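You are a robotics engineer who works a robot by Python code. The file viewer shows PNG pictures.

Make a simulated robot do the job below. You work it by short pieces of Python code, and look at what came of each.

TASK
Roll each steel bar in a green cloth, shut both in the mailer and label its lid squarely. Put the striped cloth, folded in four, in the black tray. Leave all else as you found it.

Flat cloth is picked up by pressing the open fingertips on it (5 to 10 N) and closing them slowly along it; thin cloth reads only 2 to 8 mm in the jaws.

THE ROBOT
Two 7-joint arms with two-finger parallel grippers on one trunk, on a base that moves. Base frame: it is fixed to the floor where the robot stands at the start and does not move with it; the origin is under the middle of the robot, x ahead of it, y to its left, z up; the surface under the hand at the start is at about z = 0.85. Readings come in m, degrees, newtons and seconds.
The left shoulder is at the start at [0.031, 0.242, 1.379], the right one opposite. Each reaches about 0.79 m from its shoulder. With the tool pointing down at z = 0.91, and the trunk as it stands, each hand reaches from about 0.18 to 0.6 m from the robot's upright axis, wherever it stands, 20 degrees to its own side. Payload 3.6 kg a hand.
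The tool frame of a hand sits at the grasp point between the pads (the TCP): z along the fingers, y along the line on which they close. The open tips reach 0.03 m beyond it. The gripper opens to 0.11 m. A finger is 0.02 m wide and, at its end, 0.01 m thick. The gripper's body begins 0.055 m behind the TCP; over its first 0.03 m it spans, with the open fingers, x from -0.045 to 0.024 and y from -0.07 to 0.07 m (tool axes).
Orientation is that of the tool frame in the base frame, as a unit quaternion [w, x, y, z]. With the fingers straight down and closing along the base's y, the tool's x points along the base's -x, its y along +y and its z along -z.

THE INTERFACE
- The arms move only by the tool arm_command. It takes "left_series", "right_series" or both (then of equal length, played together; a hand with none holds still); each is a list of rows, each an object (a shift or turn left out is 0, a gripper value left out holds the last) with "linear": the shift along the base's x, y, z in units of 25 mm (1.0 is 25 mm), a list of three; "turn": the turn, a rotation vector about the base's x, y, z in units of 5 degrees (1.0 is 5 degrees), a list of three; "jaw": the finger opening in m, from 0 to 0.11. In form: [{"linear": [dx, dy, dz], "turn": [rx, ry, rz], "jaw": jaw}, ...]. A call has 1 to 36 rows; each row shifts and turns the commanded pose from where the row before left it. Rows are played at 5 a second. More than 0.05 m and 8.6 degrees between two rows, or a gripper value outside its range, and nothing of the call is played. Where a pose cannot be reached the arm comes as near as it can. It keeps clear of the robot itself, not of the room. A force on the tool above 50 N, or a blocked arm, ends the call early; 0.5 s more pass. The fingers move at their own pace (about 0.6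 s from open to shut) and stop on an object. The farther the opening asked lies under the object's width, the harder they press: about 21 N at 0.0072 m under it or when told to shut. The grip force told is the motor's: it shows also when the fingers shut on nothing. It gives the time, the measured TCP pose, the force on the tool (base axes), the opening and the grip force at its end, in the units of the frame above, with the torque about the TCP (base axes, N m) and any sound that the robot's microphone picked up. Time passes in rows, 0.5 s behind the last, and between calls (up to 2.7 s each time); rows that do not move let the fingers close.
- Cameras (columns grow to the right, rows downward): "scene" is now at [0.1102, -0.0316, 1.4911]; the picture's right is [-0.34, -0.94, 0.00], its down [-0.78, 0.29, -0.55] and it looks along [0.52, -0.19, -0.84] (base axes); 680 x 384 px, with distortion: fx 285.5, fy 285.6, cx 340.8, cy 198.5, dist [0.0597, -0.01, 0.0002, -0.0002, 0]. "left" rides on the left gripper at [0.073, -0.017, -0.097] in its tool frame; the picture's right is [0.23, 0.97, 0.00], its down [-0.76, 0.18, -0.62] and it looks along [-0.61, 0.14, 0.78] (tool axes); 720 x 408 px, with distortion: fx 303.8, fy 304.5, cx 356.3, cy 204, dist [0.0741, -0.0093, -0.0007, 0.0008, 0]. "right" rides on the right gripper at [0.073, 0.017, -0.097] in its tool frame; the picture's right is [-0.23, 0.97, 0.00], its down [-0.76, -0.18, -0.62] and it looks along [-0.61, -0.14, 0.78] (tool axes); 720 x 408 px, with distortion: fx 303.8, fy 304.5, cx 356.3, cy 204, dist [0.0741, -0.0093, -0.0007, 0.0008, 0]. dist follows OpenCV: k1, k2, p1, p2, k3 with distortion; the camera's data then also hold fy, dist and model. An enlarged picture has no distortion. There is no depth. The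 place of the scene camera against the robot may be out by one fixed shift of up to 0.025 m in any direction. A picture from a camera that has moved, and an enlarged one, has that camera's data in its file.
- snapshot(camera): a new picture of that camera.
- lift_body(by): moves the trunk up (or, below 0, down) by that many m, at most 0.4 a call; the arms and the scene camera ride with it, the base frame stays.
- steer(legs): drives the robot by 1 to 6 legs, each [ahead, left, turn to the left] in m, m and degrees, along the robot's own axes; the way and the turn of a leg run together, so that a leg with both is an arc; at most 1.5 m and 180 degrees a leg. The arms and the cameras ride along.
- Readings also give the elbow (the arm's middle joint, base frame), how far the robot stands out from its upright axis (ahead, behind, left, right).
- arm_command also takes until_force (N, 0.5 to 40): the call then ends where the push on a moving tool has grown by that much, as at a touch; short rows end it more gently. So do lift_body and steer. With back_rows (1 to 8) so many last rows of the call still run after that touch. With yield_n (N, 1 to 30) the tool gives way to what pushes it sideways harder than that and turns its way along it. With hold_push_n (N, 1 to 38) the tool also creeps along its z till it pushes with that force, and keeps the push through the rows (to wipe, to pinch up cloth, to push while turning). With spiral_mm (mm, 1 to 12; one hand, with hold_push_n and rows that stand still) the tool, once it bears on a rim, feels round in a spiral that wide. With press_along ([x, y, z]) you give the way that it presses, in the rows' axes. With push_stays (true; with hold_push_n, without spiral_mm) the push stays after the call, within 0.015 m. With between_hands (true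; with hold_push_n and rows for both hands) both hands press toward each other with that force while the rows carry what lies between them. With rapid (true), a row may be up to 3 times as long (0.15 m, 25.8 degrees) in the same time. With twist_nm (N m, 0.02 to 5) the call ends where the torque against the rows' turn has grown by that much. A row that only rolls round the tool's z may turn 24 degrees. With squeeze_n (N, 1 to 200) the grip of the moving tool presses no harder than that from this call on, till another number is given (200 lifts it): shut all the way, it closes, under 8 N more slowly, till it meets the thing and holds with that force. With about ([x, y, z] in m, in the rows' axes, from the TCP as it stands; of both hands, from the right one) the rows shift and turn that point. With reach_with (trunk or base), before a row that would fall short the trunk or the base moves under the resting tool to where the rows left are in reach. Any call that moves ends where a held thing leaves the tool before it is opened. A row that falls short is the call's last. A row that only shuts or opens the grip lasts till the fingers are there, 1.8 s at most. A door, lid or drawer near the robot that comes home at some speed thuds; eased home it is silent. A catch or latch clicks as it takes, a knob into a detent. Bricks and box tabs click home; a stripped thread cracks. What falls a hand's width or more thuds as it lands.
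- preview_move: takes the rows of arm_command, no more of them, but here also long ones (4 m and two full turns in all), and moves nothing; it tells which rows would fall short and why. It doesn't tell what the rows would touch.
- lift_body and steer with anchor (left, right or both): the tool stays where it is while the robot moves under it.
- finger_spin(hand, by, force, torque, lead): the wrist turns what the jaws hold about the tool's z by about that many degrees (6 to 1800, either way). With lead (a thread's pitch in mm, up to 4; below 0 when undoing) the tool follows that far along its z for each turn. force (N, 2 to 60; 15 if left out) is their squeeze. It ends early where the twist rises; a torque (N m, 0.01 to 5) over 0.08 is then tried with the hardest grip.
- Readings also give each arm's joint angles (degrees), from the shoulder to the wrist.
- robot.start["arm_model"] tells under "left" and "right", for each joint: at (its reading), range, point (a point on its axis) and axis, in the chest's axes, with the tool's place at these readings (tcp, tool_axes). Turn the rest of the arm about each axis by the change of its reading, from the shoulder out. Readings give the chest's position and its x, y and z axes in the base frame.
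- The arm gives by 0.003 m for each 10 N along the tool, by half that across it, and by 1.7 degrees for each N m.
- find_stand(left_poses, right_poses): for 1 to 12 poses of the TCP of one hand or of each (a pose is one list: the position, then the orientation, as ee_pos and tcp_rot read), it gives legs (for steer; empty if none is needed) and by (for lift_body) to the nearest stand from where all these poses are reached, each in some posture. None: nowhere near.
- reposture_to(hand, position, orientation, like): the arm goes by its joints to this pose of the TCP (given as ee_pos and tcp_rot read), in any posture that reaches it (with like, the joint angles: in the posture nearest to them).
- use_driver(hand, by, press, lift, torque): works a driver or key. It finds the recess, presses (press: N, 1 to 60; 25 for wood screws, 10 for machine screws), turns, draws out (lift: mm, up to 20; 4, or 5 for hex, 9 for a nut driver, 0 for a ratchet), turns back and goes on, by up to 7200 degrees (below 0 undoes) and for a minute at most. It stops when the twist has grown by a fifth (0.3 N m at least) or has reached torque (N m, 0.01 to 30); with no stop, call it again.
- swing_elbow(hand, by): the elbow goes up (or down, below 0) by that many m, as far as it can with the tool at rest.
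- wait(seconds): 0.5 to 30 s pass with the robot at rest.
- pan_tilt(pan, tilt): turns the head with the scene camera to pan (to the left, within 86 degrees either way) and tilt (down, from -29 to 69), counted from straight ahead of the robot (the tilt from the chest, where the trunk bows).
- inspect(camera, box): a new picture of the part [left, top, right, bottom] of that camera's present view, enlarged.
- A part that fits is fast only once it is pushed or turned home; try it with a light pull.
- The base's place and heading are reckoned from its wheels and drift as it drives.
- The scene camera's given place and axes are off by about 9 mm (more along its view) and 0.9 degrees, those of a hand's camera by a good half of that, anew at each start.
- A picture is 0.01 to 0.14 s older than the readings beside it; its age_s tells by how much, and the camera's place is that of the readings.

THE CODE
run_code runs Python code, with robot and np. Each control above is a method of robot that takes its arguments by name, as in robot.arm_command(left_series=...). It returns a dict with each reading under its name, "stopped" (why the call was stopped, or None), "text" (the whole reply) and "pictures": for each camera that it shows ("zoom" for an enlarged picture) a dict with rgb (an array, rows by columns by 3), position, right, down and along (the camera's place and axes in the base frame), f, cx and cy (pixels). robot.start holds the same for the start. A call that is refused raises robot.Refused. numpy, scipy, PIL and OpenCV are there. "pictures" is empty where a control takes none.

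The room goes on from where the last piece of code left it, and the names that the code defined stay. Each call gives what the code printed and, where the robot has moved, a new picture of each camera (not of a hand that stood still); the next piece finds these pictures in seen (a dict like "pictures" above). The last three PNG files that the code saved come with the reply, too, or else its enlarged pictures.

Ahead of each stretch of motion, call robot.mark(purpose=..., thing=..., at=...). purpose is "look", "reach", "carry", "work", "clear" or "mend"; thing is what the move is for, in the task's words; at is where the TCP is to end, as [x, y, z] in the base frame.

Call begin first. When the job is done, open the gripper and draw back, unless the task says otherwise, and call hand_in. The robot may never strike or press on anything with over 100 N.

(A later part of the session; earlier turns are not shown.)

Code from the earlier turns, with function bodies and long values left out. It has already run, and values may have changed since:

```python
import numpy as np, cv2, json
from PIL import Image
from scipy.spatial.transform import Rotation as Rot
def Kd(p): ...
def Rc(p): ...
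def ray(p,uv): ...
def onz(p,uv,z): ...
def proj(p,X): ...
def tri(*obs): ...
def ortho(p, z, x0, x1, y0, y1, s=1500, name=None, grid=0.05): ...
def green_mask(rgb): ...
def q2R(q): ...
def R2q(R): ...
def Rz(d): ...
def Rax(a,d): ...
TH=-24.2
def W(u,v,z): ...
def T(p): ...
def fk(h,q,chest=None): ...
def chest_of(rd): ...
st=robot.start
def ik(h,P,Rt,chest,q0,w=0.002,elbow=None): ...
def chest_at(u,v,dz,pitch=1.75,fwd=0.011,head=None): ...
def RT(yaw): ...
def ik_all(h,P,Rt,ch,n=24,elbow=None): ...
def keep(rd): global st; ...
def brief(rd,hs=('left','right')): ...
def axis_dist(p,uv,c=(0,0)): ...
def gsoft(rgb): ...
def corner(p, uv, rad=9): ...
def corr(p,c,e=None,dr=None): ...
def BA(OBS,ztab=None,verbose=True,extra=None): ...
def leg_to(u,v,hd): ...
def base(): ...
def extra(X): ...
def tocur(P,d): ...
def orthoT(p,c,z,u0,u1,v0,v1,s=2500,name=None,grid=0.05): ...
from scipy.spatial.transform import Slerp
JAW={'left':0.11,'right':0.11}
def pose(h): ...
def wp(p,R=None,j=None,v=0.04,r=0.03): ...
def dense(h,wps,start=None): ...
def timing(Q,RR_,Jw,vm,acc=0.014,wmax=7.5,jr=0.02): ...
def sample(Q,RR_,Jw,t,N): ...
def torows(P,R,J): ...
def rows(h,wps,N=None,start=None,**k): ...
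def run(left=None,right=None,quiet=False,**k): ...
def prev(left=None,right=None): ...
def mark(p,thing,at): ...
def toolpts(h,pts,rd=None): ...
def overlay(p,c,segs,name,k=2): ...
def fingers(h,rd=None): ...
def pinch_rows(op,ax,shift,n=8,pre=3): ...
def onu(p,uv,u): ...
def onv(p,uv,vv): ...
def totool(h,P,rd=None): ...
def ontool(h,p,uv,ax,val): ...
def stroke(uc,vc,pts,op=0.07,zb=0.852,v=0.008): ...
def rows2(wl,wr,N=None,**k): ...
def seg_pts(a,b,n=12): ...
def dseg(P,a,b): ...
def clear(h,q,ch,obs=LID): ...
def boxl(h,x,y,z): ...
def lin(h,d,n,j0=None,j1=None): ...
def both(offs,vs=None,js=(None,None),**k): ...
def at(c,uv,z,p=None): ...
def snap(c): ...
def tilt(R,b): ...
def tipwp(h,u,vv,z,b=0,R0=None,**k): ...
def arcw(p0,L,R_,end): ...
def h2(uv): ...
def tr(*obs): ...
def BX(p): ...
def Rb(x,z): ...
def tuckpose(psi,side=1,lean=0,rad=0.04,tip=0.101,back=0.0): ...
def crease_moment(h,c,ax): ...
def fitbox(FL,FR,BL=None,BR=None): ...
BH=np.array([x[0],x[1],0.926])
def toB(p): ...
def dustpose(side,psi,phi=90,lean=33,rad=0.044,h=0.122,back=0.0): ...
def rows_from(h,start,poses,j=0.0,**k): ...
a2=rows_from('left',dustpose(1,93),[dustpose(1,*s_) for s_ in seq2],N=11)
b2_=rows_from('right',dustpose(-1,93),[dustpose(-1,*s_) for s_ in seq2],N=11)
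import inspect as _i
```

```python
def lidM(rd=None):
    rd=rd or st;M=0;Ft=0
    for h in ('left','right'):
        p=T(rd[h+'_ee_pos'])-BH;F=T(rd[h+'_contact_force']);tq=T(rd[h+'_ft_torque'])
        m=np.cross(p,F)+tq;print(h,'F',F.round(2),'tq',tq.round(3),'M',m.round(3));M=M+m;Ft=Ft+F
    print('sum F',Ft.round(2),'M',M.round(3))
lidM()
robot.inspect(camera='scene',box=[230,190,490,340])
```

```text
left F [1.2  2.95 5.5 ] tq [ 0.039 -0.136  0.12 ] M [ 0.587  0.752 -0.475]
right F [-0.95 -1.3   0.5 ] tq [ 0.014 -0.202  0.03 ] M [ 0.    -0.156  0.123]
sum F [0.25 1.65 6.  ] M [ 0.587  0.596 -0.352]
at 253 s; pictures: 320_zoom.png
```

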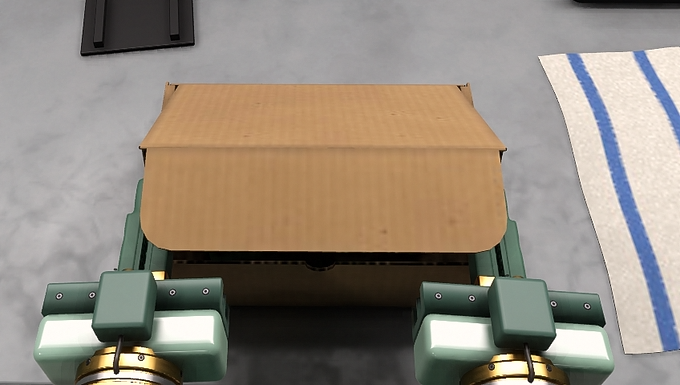

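```python
def lidC(phi,r=0.164): return np.array([-r*np.cos(np.radians(phi)),0,r*np.sin(np.radians(phi))])
def tuckd(phi,psi): a=np.radians(phi-psi);return np.array([-np.cos(a),0,np.sin(a)])
def boxsegs(phi,psi):
    Y=np.array([0,1.,0]);C=lidC(phi);tp=C+0.067*tuckd(phi,psi)
    S=[[Y*0.1232,C+Y*0.1232,C-Y*0.1232,-Y*0.1232,Y*0.1232],[C+Y*0.118,tp+Y*0.118,tp-Y*0.118,C-Y*0.118],
       [[0,.135,0],[-.1705,.135,0],[-.1705,-.135,0],[0,-.135,0]],[[-.1705,.135,0],[-.1705,.135,-.0755],[-.1705,-.135,-.0755],[-.1705,-.135,0]]]
    out=[]
    for s in S:
        s=np.array(s,float);pts=np.concatenate([np.linspace(s[i],s[i+1],8) for i in range(len(s)-1)])
        out.append(np.array([W(*BX(p)) for p in pts]))
    return out
z=robot.inspect(camera='scene',box=[230,190,490,340])['pictures']['zoom']
overlay(z,'scene',boxsegs(35,52),'/tmp/ov.png')
def lidtip(phi,r=0.135,y=0.0,up=0.0):   # TCP of a vertical shut hand whose near edge rests on the lid
    return BX(lidC(phi,r)+np.array([0.008,y,0.002+0.03+up]))
pR,RRn=pose('right')
Rv=RT(90-1.08)
sl=Slerp([0,1],Rot.from_matrix([RRn,Rv]))
wr=[wp(pR+[-0.004,0,0],RRn,0.014,v=0.01,r=0.003),wp(pR+[-0.04,-0.003,0],RRn,0.014,v=0.025,r=0.015),
    wp(pR+[-0.05,-0.045,0.07],sl(0.3).as_matrix(),0.008,r=0.04),
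    wp(lidtip(35,y=-0.09,up=0.06)+[-0.02,0,0],sl(0.72).as_matrix(),0.0,r=0.04),
    wp(lidtip(35,up=0.025),Rv,0.0,r=0.015),wp(lidtip(35,up=0.002),Rv,0.0,v=0.012)]
r1=rows('right',wr);prev(None,r1)
# clearance of fingers/body/camera from lid and flap along the way
def handpts(o=0.0):
    P=[]
    for sg in (1,-1):
        for zz in np.linspace(-0.055,0.03,6):
            for xx in (-.01,.01):
                for yy in (o/2,o/2+0.012): P.append([xx,sg*yy,zz])
    for zz in (-0.055,-0.085,-0.12):
        for xx in (-.046,0,.024):
            for yy in np.linspace(-.06,.06,5): P.append([xx,yy,zz])
    for zz in (-0.085,-0.125):
        for xx in (.05,.095):
            for yy in (-.035,0,.035): P.append([xx,yy,zz])
    return np.array(P)
def boxcloud(phi,psi,dust=True):
    P=[];C=lidC(phi)
    for y in np.linspace(-.123,.123,42):
        for r_ in np.linspace(0,.164,28): P.append(lidC(phi,r_)+[0,y,0])
    for y in np.linspace(-.118,.118,40):
        for r_ in np.linspace(0,.067,12): P.append(C+r_*tuckd(phi,psi)+[0,y,0])
    for zz in np.linspace(-.075,0,10):
        for y in np.linspace(-.135,.135,40): P.append([-.1705,y,zz])
        for x in np.linspace(-.17,0,28): P+= [[x,.135,zz],[x,-.135,zz]]
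    return np.array([BX(p) for p in P])
from scipy.spatial import cKDTree
def clear(h,rws,cloud,start=None):
    p,R_=pose(h) if start is None else start;kd=cKDTree(cloud);out=[];o=JAW[h]
    for r_ in rws:
        p=p+T(np.array(r_.get('linear',[0,0,0]))*0.025);R_=Rot.from_rotvec(np.radians(np.array(r_.get('turn',[0,0,0]))*5)).as_matrix()@R_;o=r_.get('jaw',o)
        q=np.array([T(x) for x in handpts(o)@R_.T])+p
        out.append((round(kd.query(q)[0].min()*1000),round(q[:,2].min(),3)))
    return out
print(clear('right',r1,boxcloud(35,52)))
```

```text
preview 22 rows: every row is in reach
[(19, np.float64(0.867)), (24, np.float64(0.867)), (23, np.float64(0.877)), (12, np.float64(0.895)), (9, np.float64(0.915)), (11, np.float64(0.936)), (15, np.float64(0.958)), (19, np.float64(0.98)), (18, np.float64(1.002)), (15, np.float64(1.023)), (17, np.float64(1.031)), (23, np.float64(1.039)), (28, np.float64(1.047)), (32, np.float64(1.052)), (34, np.float64(1.054)), (33, np.float64(1.051)), (28, np.float64(1.044)), (24, np.float64(1.038)), (21, np.float64(1.033)), (18, np.float64(1.028)), (9, np.float64(1.017)), (2, np.float64(1.007))]
at 253 s; pictures: scene, ov.png
```

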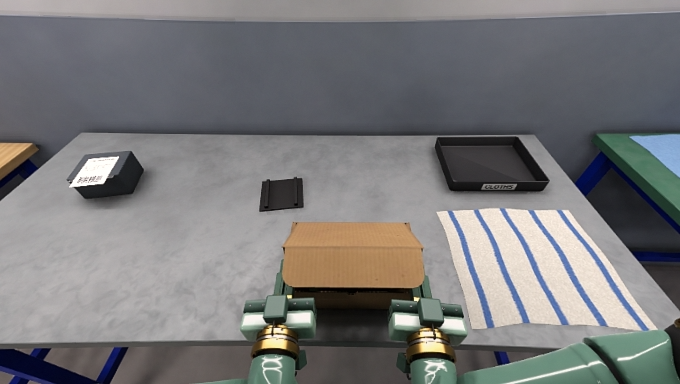

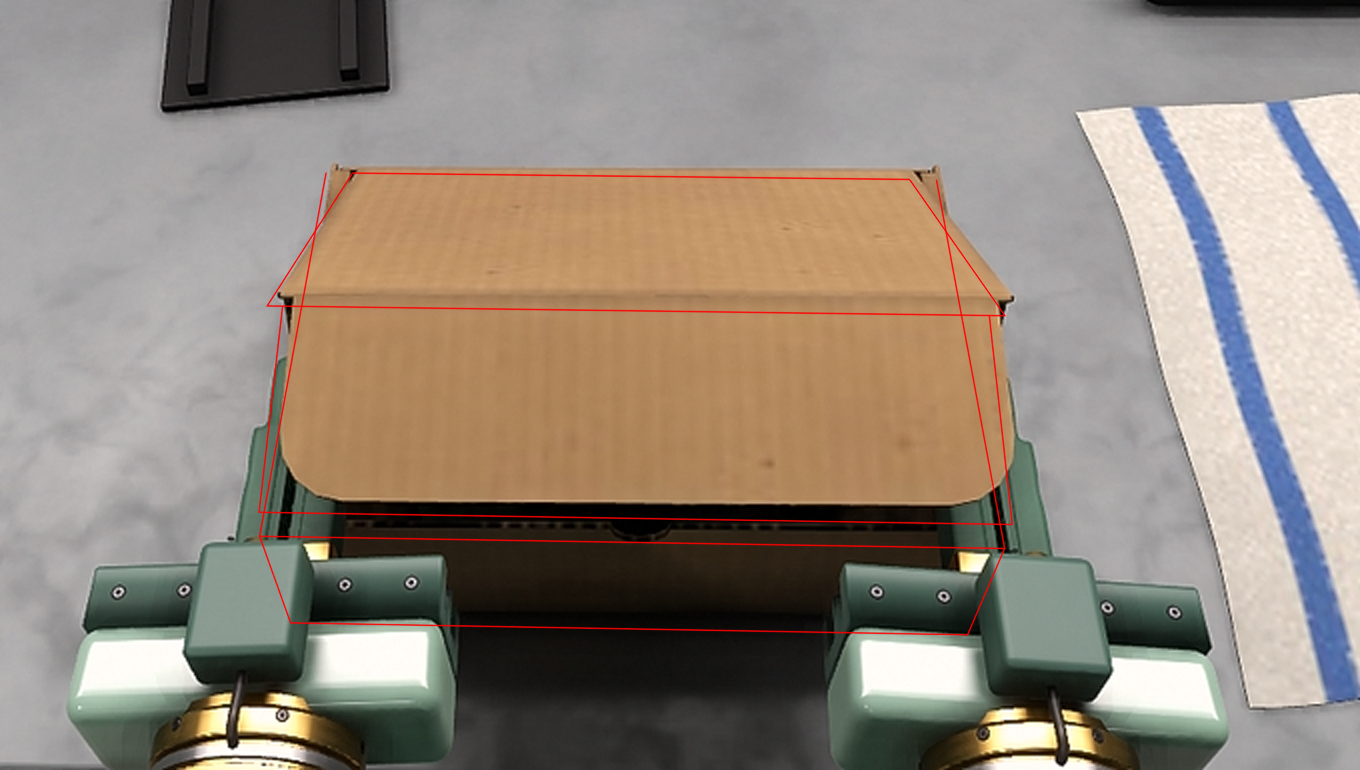

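```python
zz=z
def z2(uv): return ((np.array(uv)+0.5)/2-0.5)
for nm,uv,h_ in [('BL',(333,168),.926),('BR',(939,169),.926),('front mid',(640,526),.926),('frontL',(350,524),.926),('frontR',(935,529),.926),('botL',(350,611),.8505),('botR',(830,615),.8505),('creaseL',(279,295),.926+.096),('creaseR',(1013,298),.926+.096),('rack',(163,108),.853)]:
    p=at('scene',z2(uv),h_,zz);print(nm,p.round(4),toB(p).round(4))
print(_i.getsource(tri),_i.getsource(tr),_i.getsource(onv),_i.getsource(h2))
pl=snap('left');pr=snap('right')
print('R corner',at('right',z2((527,347)),.926,pr),'R front top',at('right',z2((1400,117)),.926,pr))
print('L corner',at('left',z2((868,240)),.926,pl),'L front top',at('left',z2((140,14)),.926,pl))
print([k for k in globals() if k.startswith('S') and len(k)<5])
overlay(pl,'left',boxsegs(35,52),'/tmp/ovl.png');overlay(pr,'right',boxsegs(35,52),'/tmp/ovr.png')
```

```text
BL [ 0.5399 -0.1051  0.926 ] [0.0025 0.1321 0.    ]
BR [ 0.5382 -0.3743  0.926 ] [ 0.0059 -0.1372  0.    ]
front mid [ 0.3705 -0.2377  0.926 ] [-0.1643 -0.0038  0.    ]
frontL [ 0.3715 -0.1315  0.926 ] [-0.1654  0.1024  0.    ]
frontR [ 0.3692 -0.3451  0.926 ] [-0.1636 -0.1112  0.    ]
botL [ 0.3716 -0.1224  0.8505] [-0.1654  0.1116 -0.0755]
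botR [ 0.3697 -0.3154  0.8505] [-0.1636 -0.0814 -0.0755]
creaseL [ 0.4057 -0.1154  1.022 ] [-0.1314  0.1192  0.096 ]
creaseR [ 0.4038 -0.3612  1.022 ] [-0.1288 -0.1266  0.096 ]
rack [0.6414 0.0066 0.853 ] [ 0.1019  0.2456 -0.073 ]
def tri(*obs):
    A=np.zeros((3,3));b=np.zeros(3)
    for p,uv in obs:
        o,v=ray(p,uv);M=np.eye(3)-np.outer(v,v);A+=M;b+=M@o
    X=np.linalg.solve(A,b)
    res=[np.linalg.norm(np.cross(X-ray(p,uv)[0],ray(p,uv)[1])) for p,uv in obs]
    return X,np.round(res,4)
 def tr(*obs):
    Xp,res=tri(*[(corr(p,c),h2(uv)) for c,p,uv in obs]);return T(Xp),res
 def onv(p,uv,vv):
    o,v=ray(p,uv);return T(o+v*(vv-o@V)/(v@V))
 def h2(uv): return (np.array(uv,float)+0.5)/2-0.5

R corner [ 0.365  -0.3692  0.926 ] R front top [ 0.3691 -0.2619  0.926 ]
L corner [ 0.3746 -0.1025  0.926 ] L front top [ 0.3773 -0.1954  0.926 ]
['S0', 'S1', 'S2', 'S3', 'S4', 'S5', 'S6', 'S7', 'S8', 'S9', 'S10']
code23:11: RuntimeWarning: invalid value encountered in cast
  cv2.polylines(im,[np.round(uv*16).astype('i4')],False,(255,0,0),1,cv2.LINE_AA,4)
at 253 s; pictures: ovl.png, ovr.png
```

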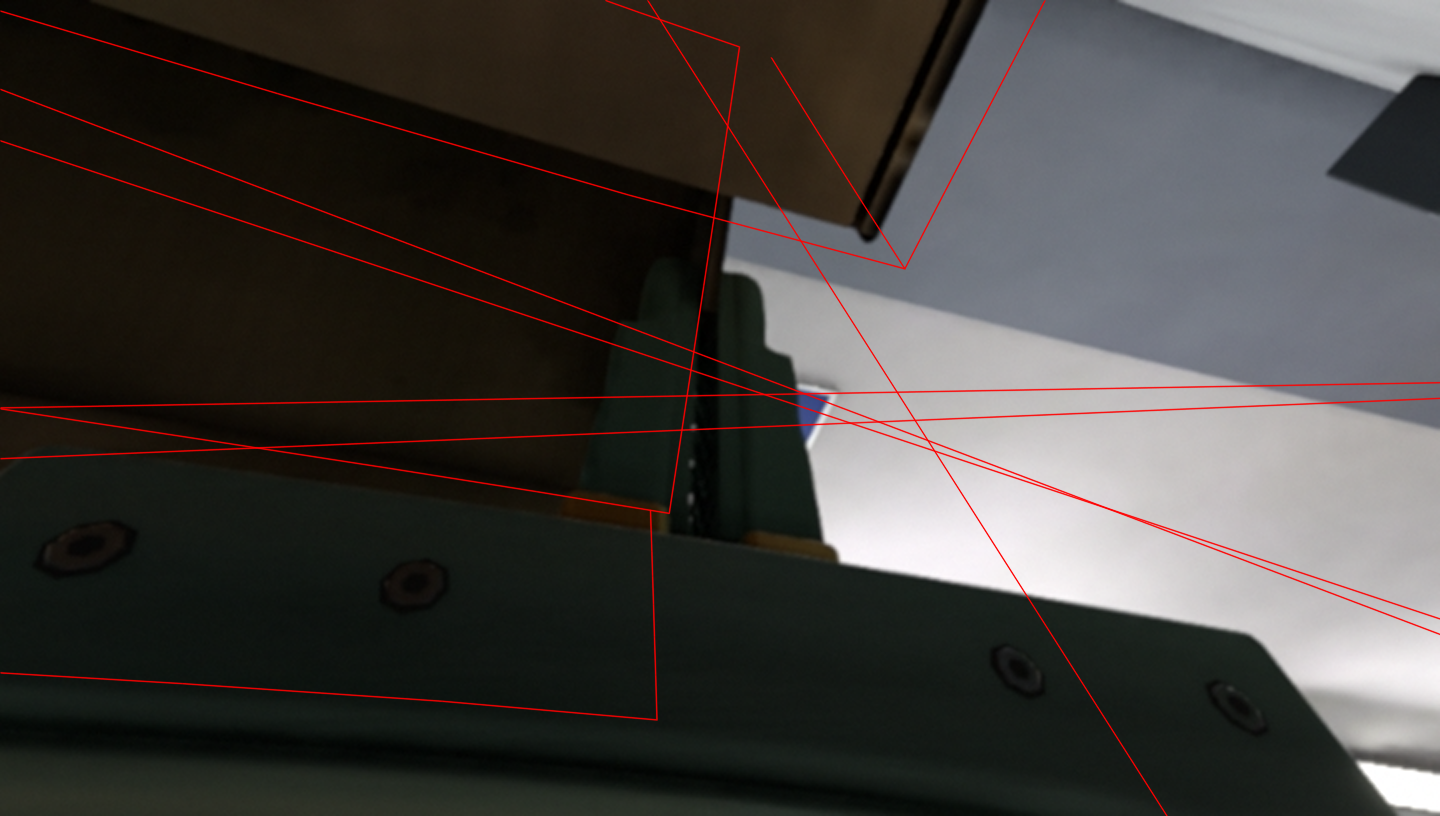

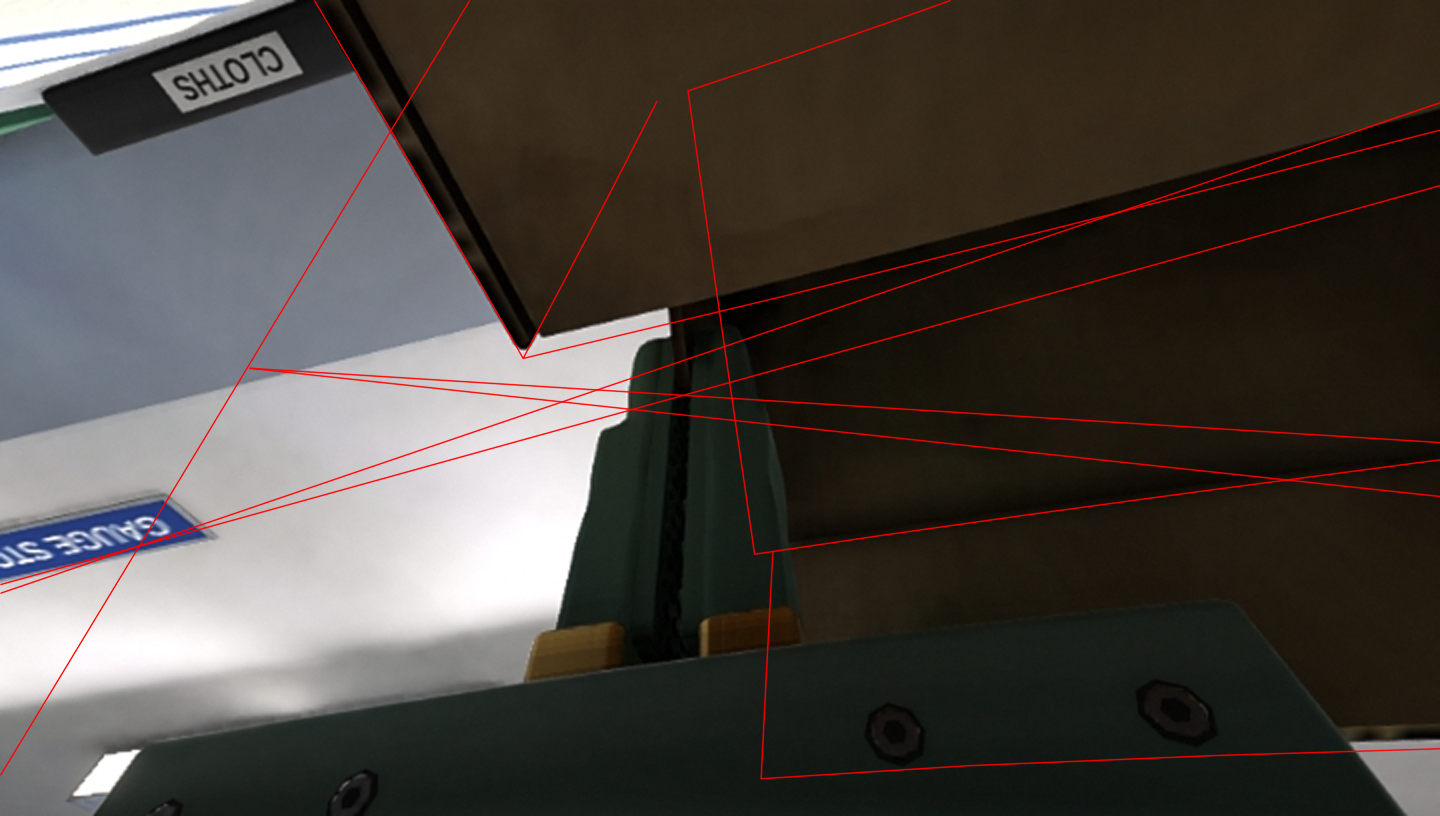

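```python
BH=np.array([0.5385,-0.239,0.926]);BY=-0.6;RBX=Rz(TH+BY)
print(np.abs(Rb([1,0,0],[0,0,1])-Rz(TH+BY)).max())
Rv=RT(90+BY)
sl=Slerp([0,1],Rot.from_matrix([RRn,Rv]))
wr=[wp(pR+[-0.003,0,0],RRn,0.014,v=0.008,r=0.002),wp(pR+[-0.04,-0.003,0],RRn,0.014,v=0.025,r=0.015),
    wp(pR+[-0.055,-0.055,0.07],sl(0.3).as_matrix(),0.008,r=0.04),
    wp(lidtip(35,y=-0.10,up=0.06)+[-0.025,0,0],sl(0.72).as_matrix(),0.0,r=0.04),
    wp(lidtip(35,up=0.025),Rv,0.0,r=0.015),wp(lidtip(35,up=0.002),Rv,0.0,v=0.012)]
r1=[dict(linear=[0,0,0],jaw=0.014)]+rows('right',wr)
for r_ in r1[1:4]: r_['jaw']=0.014
t=prev(None,r1);print(clear('right',r1,boxcloud(35,52)))
if 'every row' in t:
    mark('reach','top of the mailer lid',lidtip(35))
    rd=run(None,r1);brief(rd,['left']);lidM()
```

```text
0.0
preview 23 rows: right hand would fall short: row 10 (row 10: joint 4 at its end (1 is at the shoulder); short by 0.007 m and 3.0 degrees; another posture of the arm reaches the last pose; with reach_with the robot looks for a place from which the rows are in reach)
[(17, np.float64(0.867)), (21, np.float64(0.867)), (24, np.float64(0.867)), (24, np.float64(0.876)), (15, np.float64(0.893)), (9, np.float64(0.913)), (14, np.float64(0.935)), (20, np.float64(0.957)), (25, np.float64(0.979)), (26, np.float64(1.001)), (22, np.float64(1.022)), (21, np.float64(1.03)), (24, np.float64(1.039)), (29, np.float64(1.047)), (32, np.float64(1.052)), (34, np.float64(1.054)), (32, np.float64(1.051)), (27, np.float64(1.045)), (23, np.float64(1.038)), (21, np.float64(1.033)), (18, np.float64(1.028)), (9, np.float64(1.017)), (2, np.float64(1.007))]
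at 253 s; pictures: scene
```

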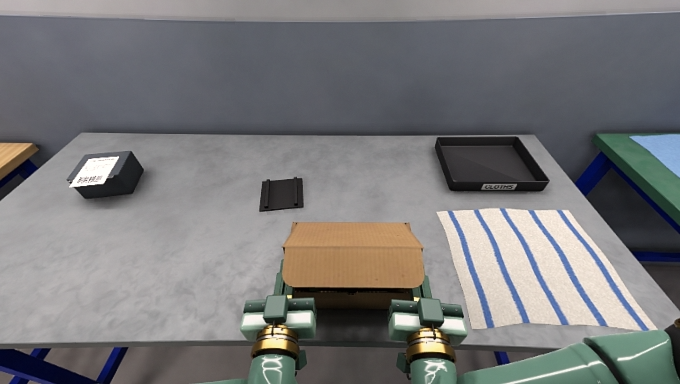

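```python
wr=[wp(pR+[-0.003,0,0],RRn,0.014,v=0.008,r=0.002),wp(pR+[-0.038,-0.004,0],RRn,0.014,v=0.025,r=0.012),
    wp(pR+[-0.035,-0.065,0.06],sl(0.3).as_matrix(),0.008,r=0.04),
    wp(lidtip(35,y=-0.12,up=0.055)+[-0.015,0,0],sl(0.72).as_matrix(),0.0,r=0.04),
    wp(lidtip(35,up=0.025),Rv,0.0,r=0.015),wp(lidtip(35,up=0.002),Rv,0.0,v=0.012)]
r1=[dict(linear=[0,0,0],jaw=0.014)]+rows('right',wr)
for r_ in r1[1:4]: r_['jaw']=0.014
t=prev(None,r1);cl=clear('right',r1,boxcloud(35,52));print([c[0] for c in cl])
if 'every row' in t and min(c[0] for c in cl[:-2])>=7:
    mark('reach','top of the mailer lid',lidtip(35))
    rd=run(None,r1);brief(rd,['left']);lidM()
```

```text
preview 23 rows: every row is in reach
[17, 21, 24, 24, 15, 16, 23, 27, 28, 27, 23, 19, 18, 21, 27, 32, 32, 28, 24, 21, 18, 9, 2]
t 258.7 stopped None
right T [ 0.435  -0.2344  1.0372] F [-0.3 -0.   0.3] open 0.0007 grip 0.1 q [103.8, 4.8, -120.2, 83.3, 126.1, -74.1, 3.3] el [ 0.33  -0.476  1.353]
  | right joints allow a turn about the tool's z of: [190.0, -190.0]
t 258.7 stopped None
left T [ 0.3801 -0.1172  0.9627] F [-0.   1.3  3.4] open 0.0023 grip 12.6 q [31.8, 31.8, -91.7, 106.8, -29.4, -101.7, 137.8] el [0.148 0.153 1.062]
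  | right joints allow a turn about the tool's z of: [190.0, -190.0]
left F [-0.04  1.3   3.4 ] tq [ 0.05  -0.208 -0.01 ] M [ 0.416  0.329 -0.211]
right F [-0.31 -0.03  0.3 ] tq [0.006 0.036 0.01 ] M [0.011 0.032 0.015]
sum F [-0.35  1.27  3.7 ] M [ 0.427  0.361 -0.197]
at 259 s; pictures: scene, right, left
```

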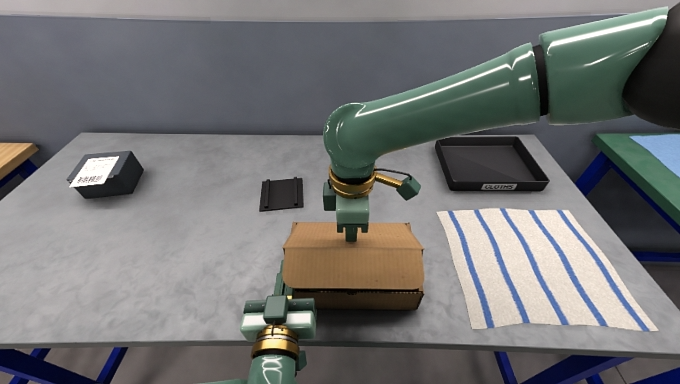

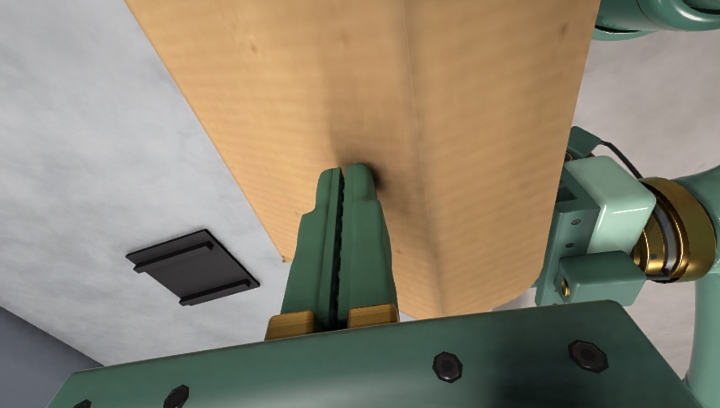

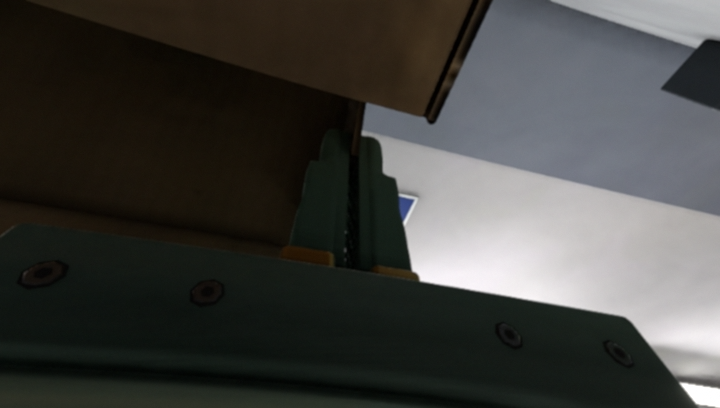

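```python
def RLpush(yaw=-25,pitch=20):
    zt=np.array([np.cos(np.radians(yaw))*np.cos(np.radians(pitch)),np.sin(np.radians(yaw))*np.cos(np.radians(pitch)),-np.sin(np.radians(pitch))])
    xt=np.array([-np.sin(np.radians(yaw)),np.cos(np.radians(yaw)),0]);return Rb(xt,zt)
def pushpose(phi,psi,R_,rho=0.05,y=0.0,off=0.0):
    d=tuckd(phi,psi);n=np.array([d[2],0,-d[0]]);Rl=RBX.T@R_
    cs=np.array([[sx*0.007,sy*0.007,0.027] for sx in (1,-1) for sy in (1,-1)])@Rl.T
    low=cs[np.argsort(cs[:,2])[:2]].mean(0)
    p=lidC(phi)+rho*d+np.array([0,y,0])-low
    gap=((p+cs-lidC(phi))@n).min()-0.003-0.0015
    return BX(p+n*(off-gap))
Rp=RLpush()
pL,RLn=pose('left');sl=Slerp([0,1],Rot.from_matrix([RLn,Rp]))
print(np.degrees(Rot.from_matrix(Rp@RLn.T).magnitude()))
P0=pushpose(35,52,Rp,y=0.01,off=0.004);print(P0,toB(P0))
wl=[wp(pL+[-0.003,0,0],RLn,0.014,v=0.008,r=0.002),wp(pL+[-0.038,0.004,0],RLn,0.014,v=0.025,r=0.012),
    wp(pL+[-0.045,0.05,0.05],sl(0.35).as_matrix(),0.006,r=0.04),
    wp(P0+[0,0.11,0.035],sl(0.7).as_matrix(),0.0,r=0.04),
    wp(P0+[0,0,0.018],Rp,0.0,r=0.015),wp(P0,Rp,0.0,v=0.012)]
l1=[dict(linear=[0,0,0],jaw=0.014)]+rows('left',wl)
for r_ in l1[1:4]: r_['jaw']=0.014
t=prev(l1);cl=clear('left',l1,boxcloud(35,52));print([c[0] for c in cl],min(c[1] for c in cl))
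ss=np.linspace(0,1,12)[1:]
PL=[(pushpose(35-8*s,52+54*s,Rp,y=0.01),Rp) for s in ss]
print(np.array([toB(p) for p,_ in PL]).round(4))
l2=rows_from('left',(P0,Rp),PL,v=0.012)
print(len(l2));prev(l1[:-1]+[dict(linear=(np.array(l1[-1]['linear'])+sum(np.array(r_['linear']) for r_ in l2[:len(l2)//2])).tolist(),turn=l1[-1]['turn']),dict(linear=sum(np.array(r_['linear']) for r_ in l2[len(l2)//2:]).tolist())])
```

```text
101.23413962229426
[ 0.333  -0.2171  1.0302] [-0.2057  0.0197  0.1042]
preview 20 rows: every row is in reach
[18, 23, 26, 24, 18, 13, 15, 17, 20, 23, 25, 26, 28, 32, 31, 26, 23, 19, 12, 4] 0.869
[[-0.2047  0.0197  0.0941]
 [-0.2043  0.0197  0.088 ]
 [-0.2036  0.0197  0.0819]
 [-0.2024  0.0197  0.076 ]
 [-0.2008  0.0197  0.0704]
 [-0.1988  0.0197  0.0649]
 [-0.1964  0.0197  0.0598]
 [-0.1937  0.0197  0.0549]
 [-0.1907  0.0197  0.0504]
 [-0.1877  0.0197  0.0464]
 [-0.1855  0.0197  0.0429]]
6
preview 21 rows: every row is in reach
at 259 s; pictures: scene
```

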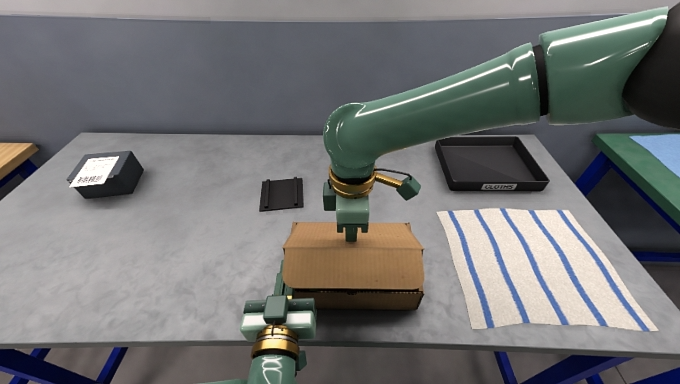

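```python
mark('reach','tuck flap of the mailer',P0)
rd=run(l1);brief(rd,['right']);lidM()
z=robot.inspect(camera='scene',box=[230,190,490,340])['pictures']['zoom']
overlay(z,'scene',boxsegs(35,52),'/tmp/ov.png')
pl=snap('left');overlay(pl,'left',boxsegs(35,52),'/tmp/ovl.png')
```

```text
t 263.3 stopped None
left T [ 0.335  -0.2161  1.031 ] F [-1.1  0.4  0.3] open 0.0001 grip 5.9 q [65.5, 26.3, -116.0, 130.5, 7.2, -103.1, 40.7] el [0.27  0.127 1.164]
  | left joints allow a turn about the tool's z of: [260.0, -190.0]
t 263.3 stopped None
right T [ 0.4365 -0.2352  1.0373] F [0.8 0.4 1. ] open 0.0005 grip 0.1 q [103.9, 4.8, -120.2, 83.2, 126.2, -74.2, 3.2] el [ 0.327 -0.471  1.352]
  | left joints allow a turn about the tool's z of: [260.0, -190.0]
left F [-1.15  0.36  0.3 ] tq [ 0.016 -0.036  0.02 ] M [-0.015 -0.096 -0.027]
right F [0.82 0.37 1.  ] tq [ 0.034 -0.051 -0.02 ] M [-0.003  0.143 -0.061]
sum F [-0.33  0.73  1.3 ] M [-0.018  0.047 -0.088]
at 263 s; pictures: scene, left, ov.png, ovl.png
```

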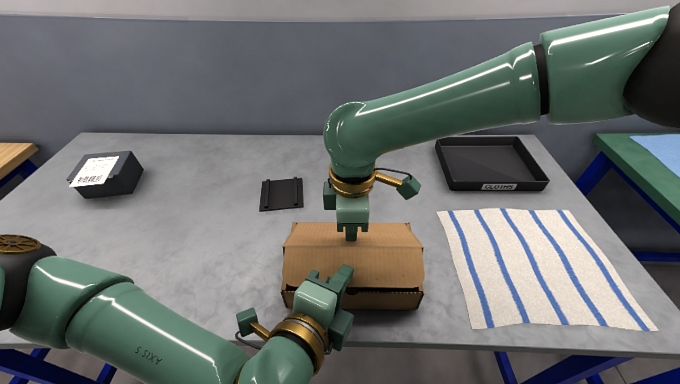

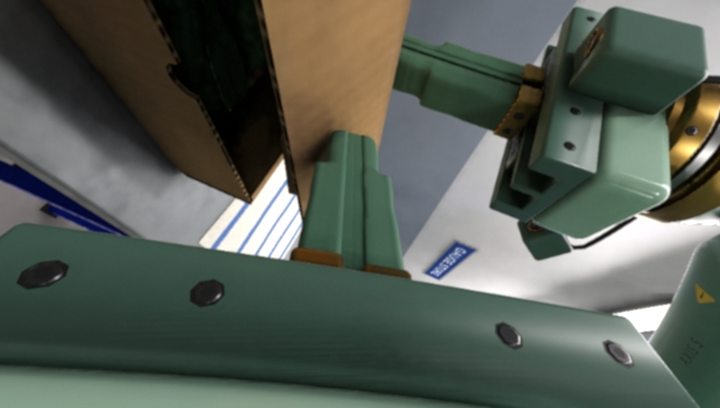

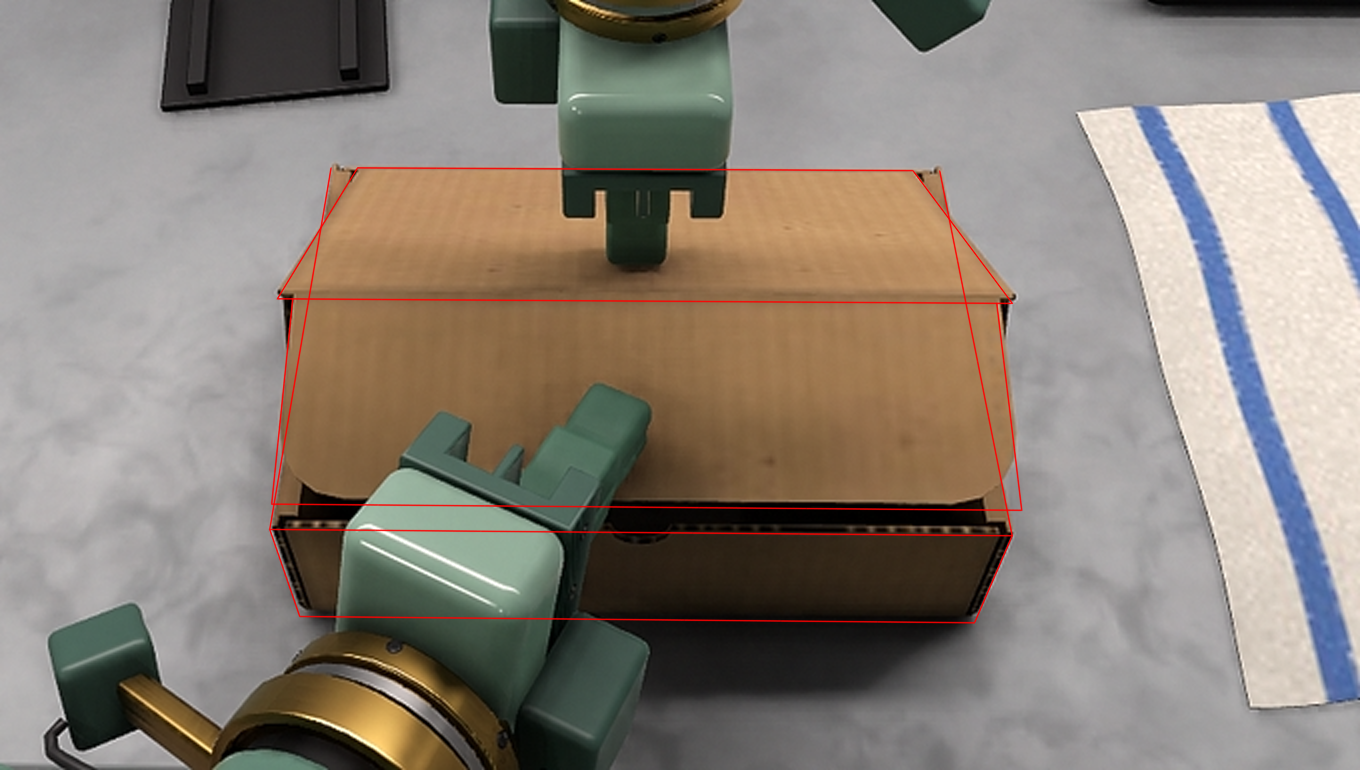

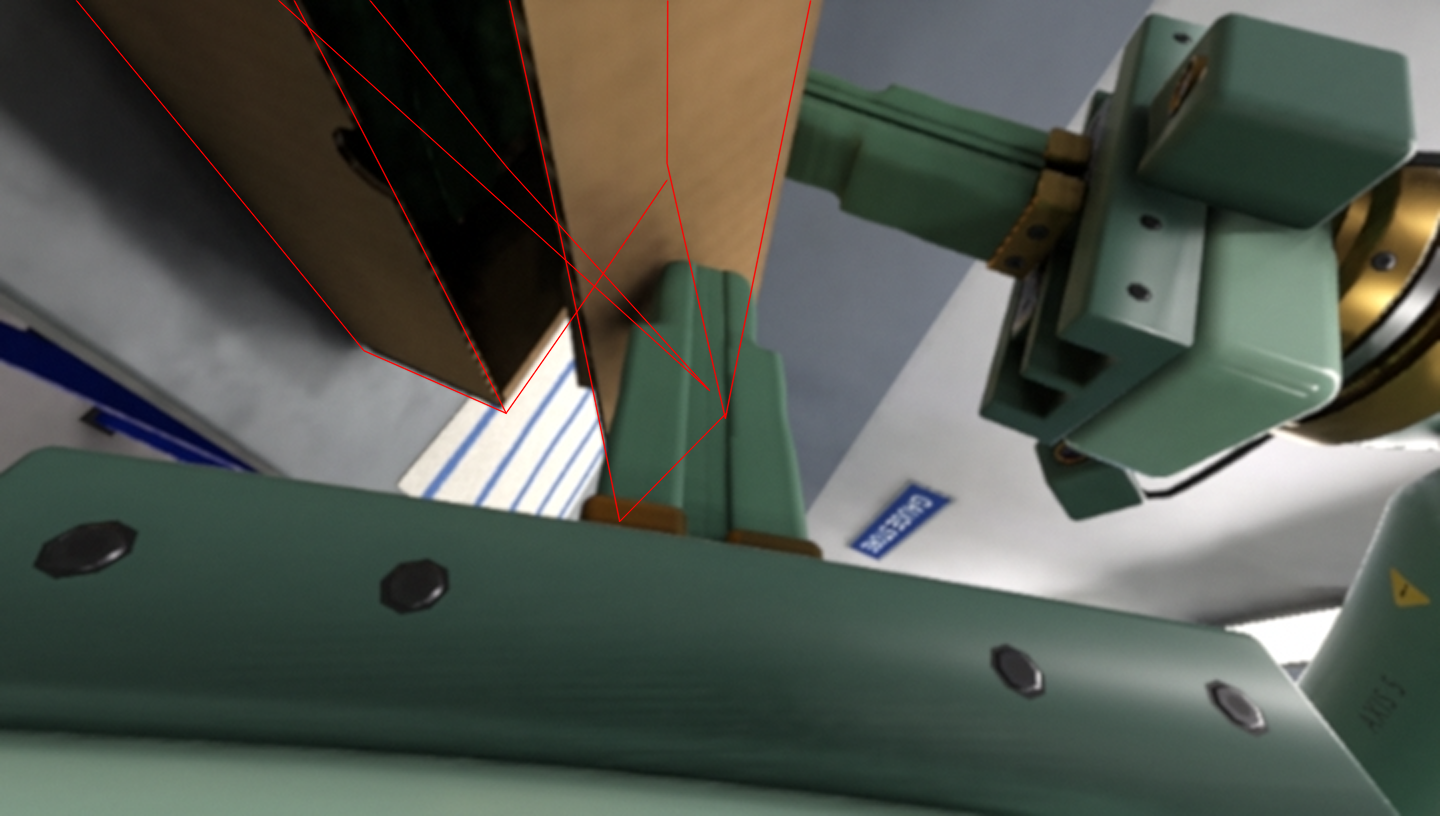

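```python
ss=np.linspace(0,1,12)[1:]
PL=[(pushpose(35-8*s,52+55*s,Rp,y=0.01),Rp) for s in ss]
PR=[(lidtip(35-8*s,y=0.004),Rv) for s in ss]
l2=rows_from('left',pose('left'),PL,v=0.012,N=10);r2=rows_from('right',pose('right'),PR,v=0.012,N=10)
t=prev(l2,r2)
if 'every row' in t:
    mark('work','tuck flap of the mailer',PL[-1][0])
    rd=run(l2,r2);lidM();print(PL[-1][0],PR[-1][0])
    z=robot.inspect(camera='scene',box=[230,190,490,340])['pictures']['zoom']
    overlay(z,'scene',boxsegs(27,107),'/tmp/ov.png')
    pl=snap('left');overlay(pl,'left',boxsegs(27,107),'/tmp/ovl.png')
```

```text
preview 10 rows: every row is in reach
t 265.7 stopped None
left T [ 0.3511 -0.218   0.9673] F [-1.1 -1.8  2.5] open 0.0001 grip 5.9 q [63.3, 23.6, -121.0, 117.6, -1.5, -94.4, 45.2] el [0.265 0.115 1.148]
right T [ 0.4256 -0.2349  1.0202] F [0.9 0.4 1.4] open 0.0005 grip 0.1 q [102.2, 4.6, -121.2, 84.8, 123.0, -71.8, 4.9] el [ 0.329 -0.469  1.342]
  | left joints allow a turn about the tool's z of: [250.0, -250.0]
  | right joints allow a turn about the tool's z of: [190.0, -190.0]
left F [-1.06 -1.79  2.5 ] tq [-0.019 -0.031 -0.04 ] M [0.107 0.394 0.318]
right F [0.91 0.41 1.4 ] tq [ 0.02  -0.046  0.   ] M [-0.012  0.198 -0.05 ]
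sum F [-0.15 -1.38  3.9 ] M [0.095 0.593 0.268]
[ 0.3538 -0.2174  0.9687] [ 0.4263 -0.2338  1.0193]
at 266 s; pictures: scene, right, left, ov.png, ovl.png
```

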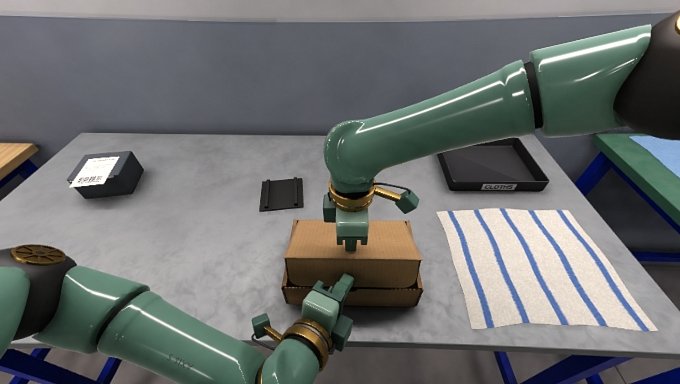

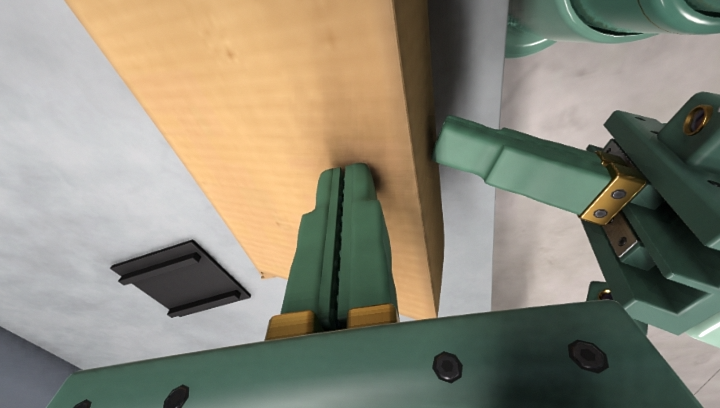

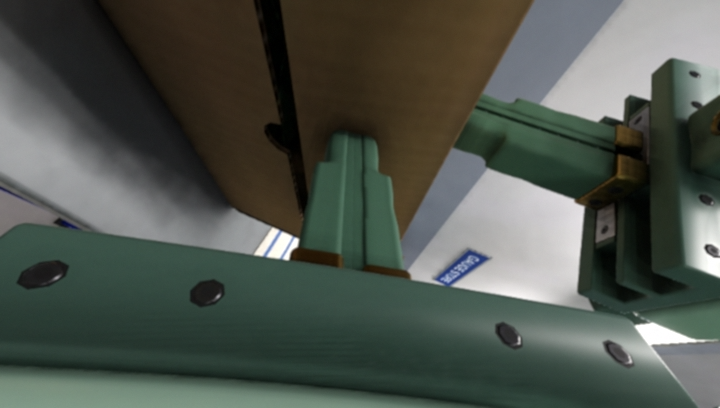

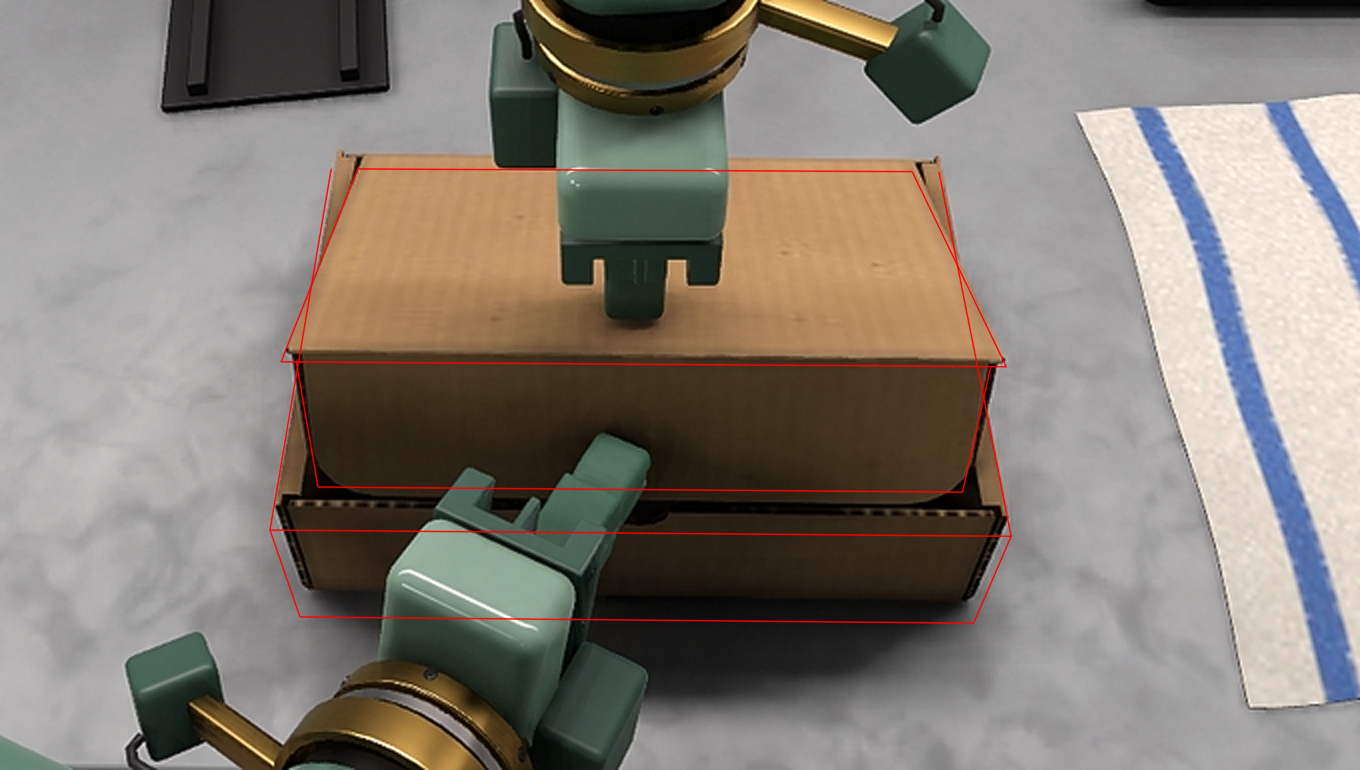

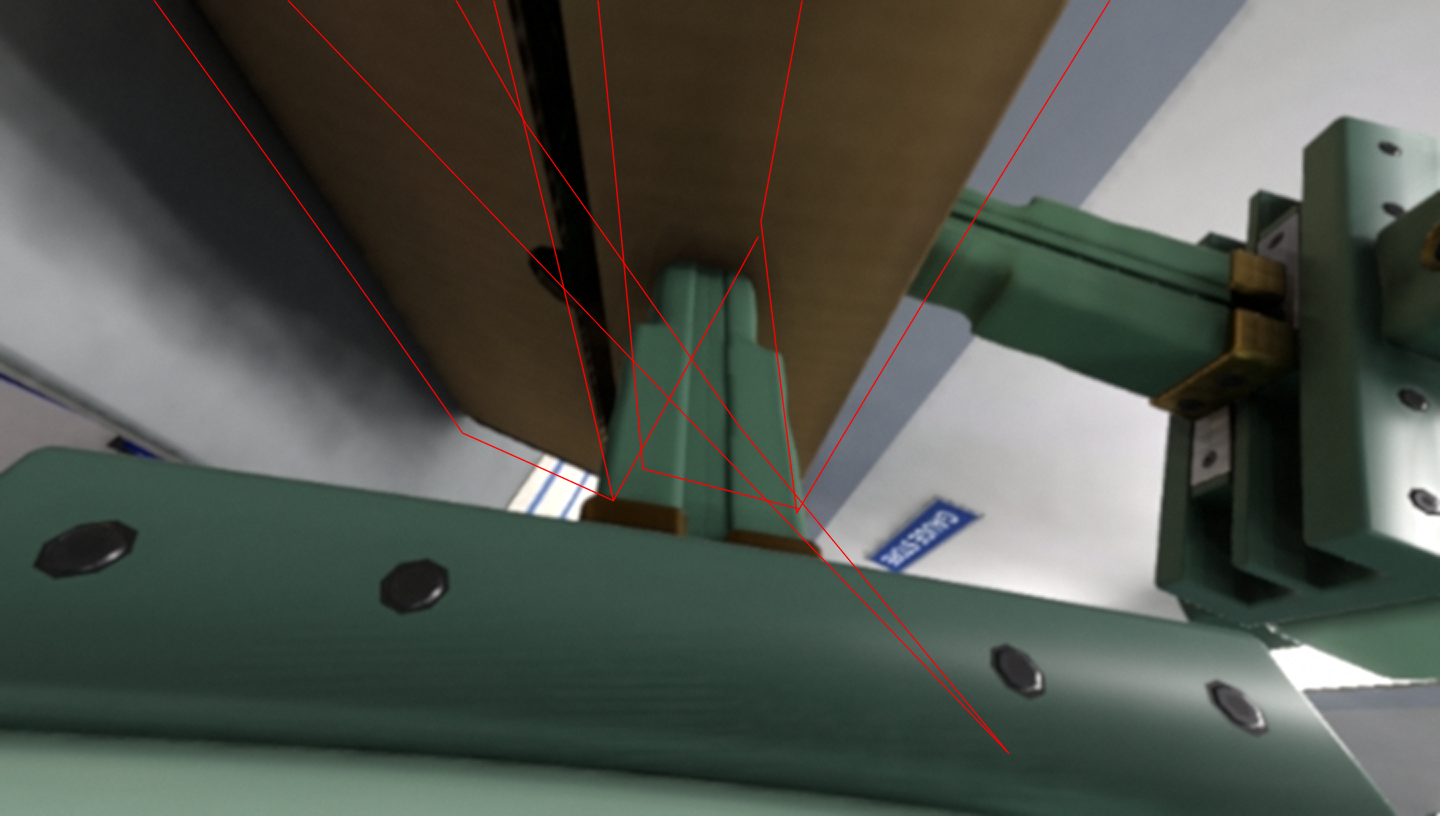

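```python
zs=z
zl=robot.inspect(camera='left',box=[200,60,400,240])['pictures']['zoom']
zr=robot.inspect(camera='right',box=[300,90,500,230])['pictures']['zoom']
FL=at('scene',z2((277,503)),.926,zs);FR=at('scene',z2((1006,517)),.926,zs);BL_=at('scene',z2((339,152)),.926,zs);BR_=at('scene',z2((941,159)),.926,zs)
print(FL,FR,BL_,BR_,fitbox(FL,FR,BL_,BR_))
zs2=robot.inspect(camera='scene',box=[380,255,440,300])['pictures']['zoom']
rd=robot.wait(seconds=0.5);keep(rd);lidM()
```

```text
[ 0.3798 -0.1034  0.926 ] [ 0.3739 -0.3719  0.926 ] [ 0.5494 -0.1066  0.926 ] [ 0.5441 -0.3763  0.926 ] (array([ 0.5468, -0.2414, -1.212 ]), np.float64(0.0007814161101563633))
left F [-2.82 -0.06  1.  ] tq [-0.005 -0.013 -0.05 ] M [0.019 0.058 0.021]
right F [1.03 1.12 0.3 ] tq [-0.005 -0.013 -0.02 ] M [-0.109  0.118 -0.151]
sum F [-1.79  1.06  1.3 ] M [-0.091  0.175 -0.13 ]
at 266 s; pictures: scene, 343_zoom.png, 344_zoom.png, 345_zoom.png
```

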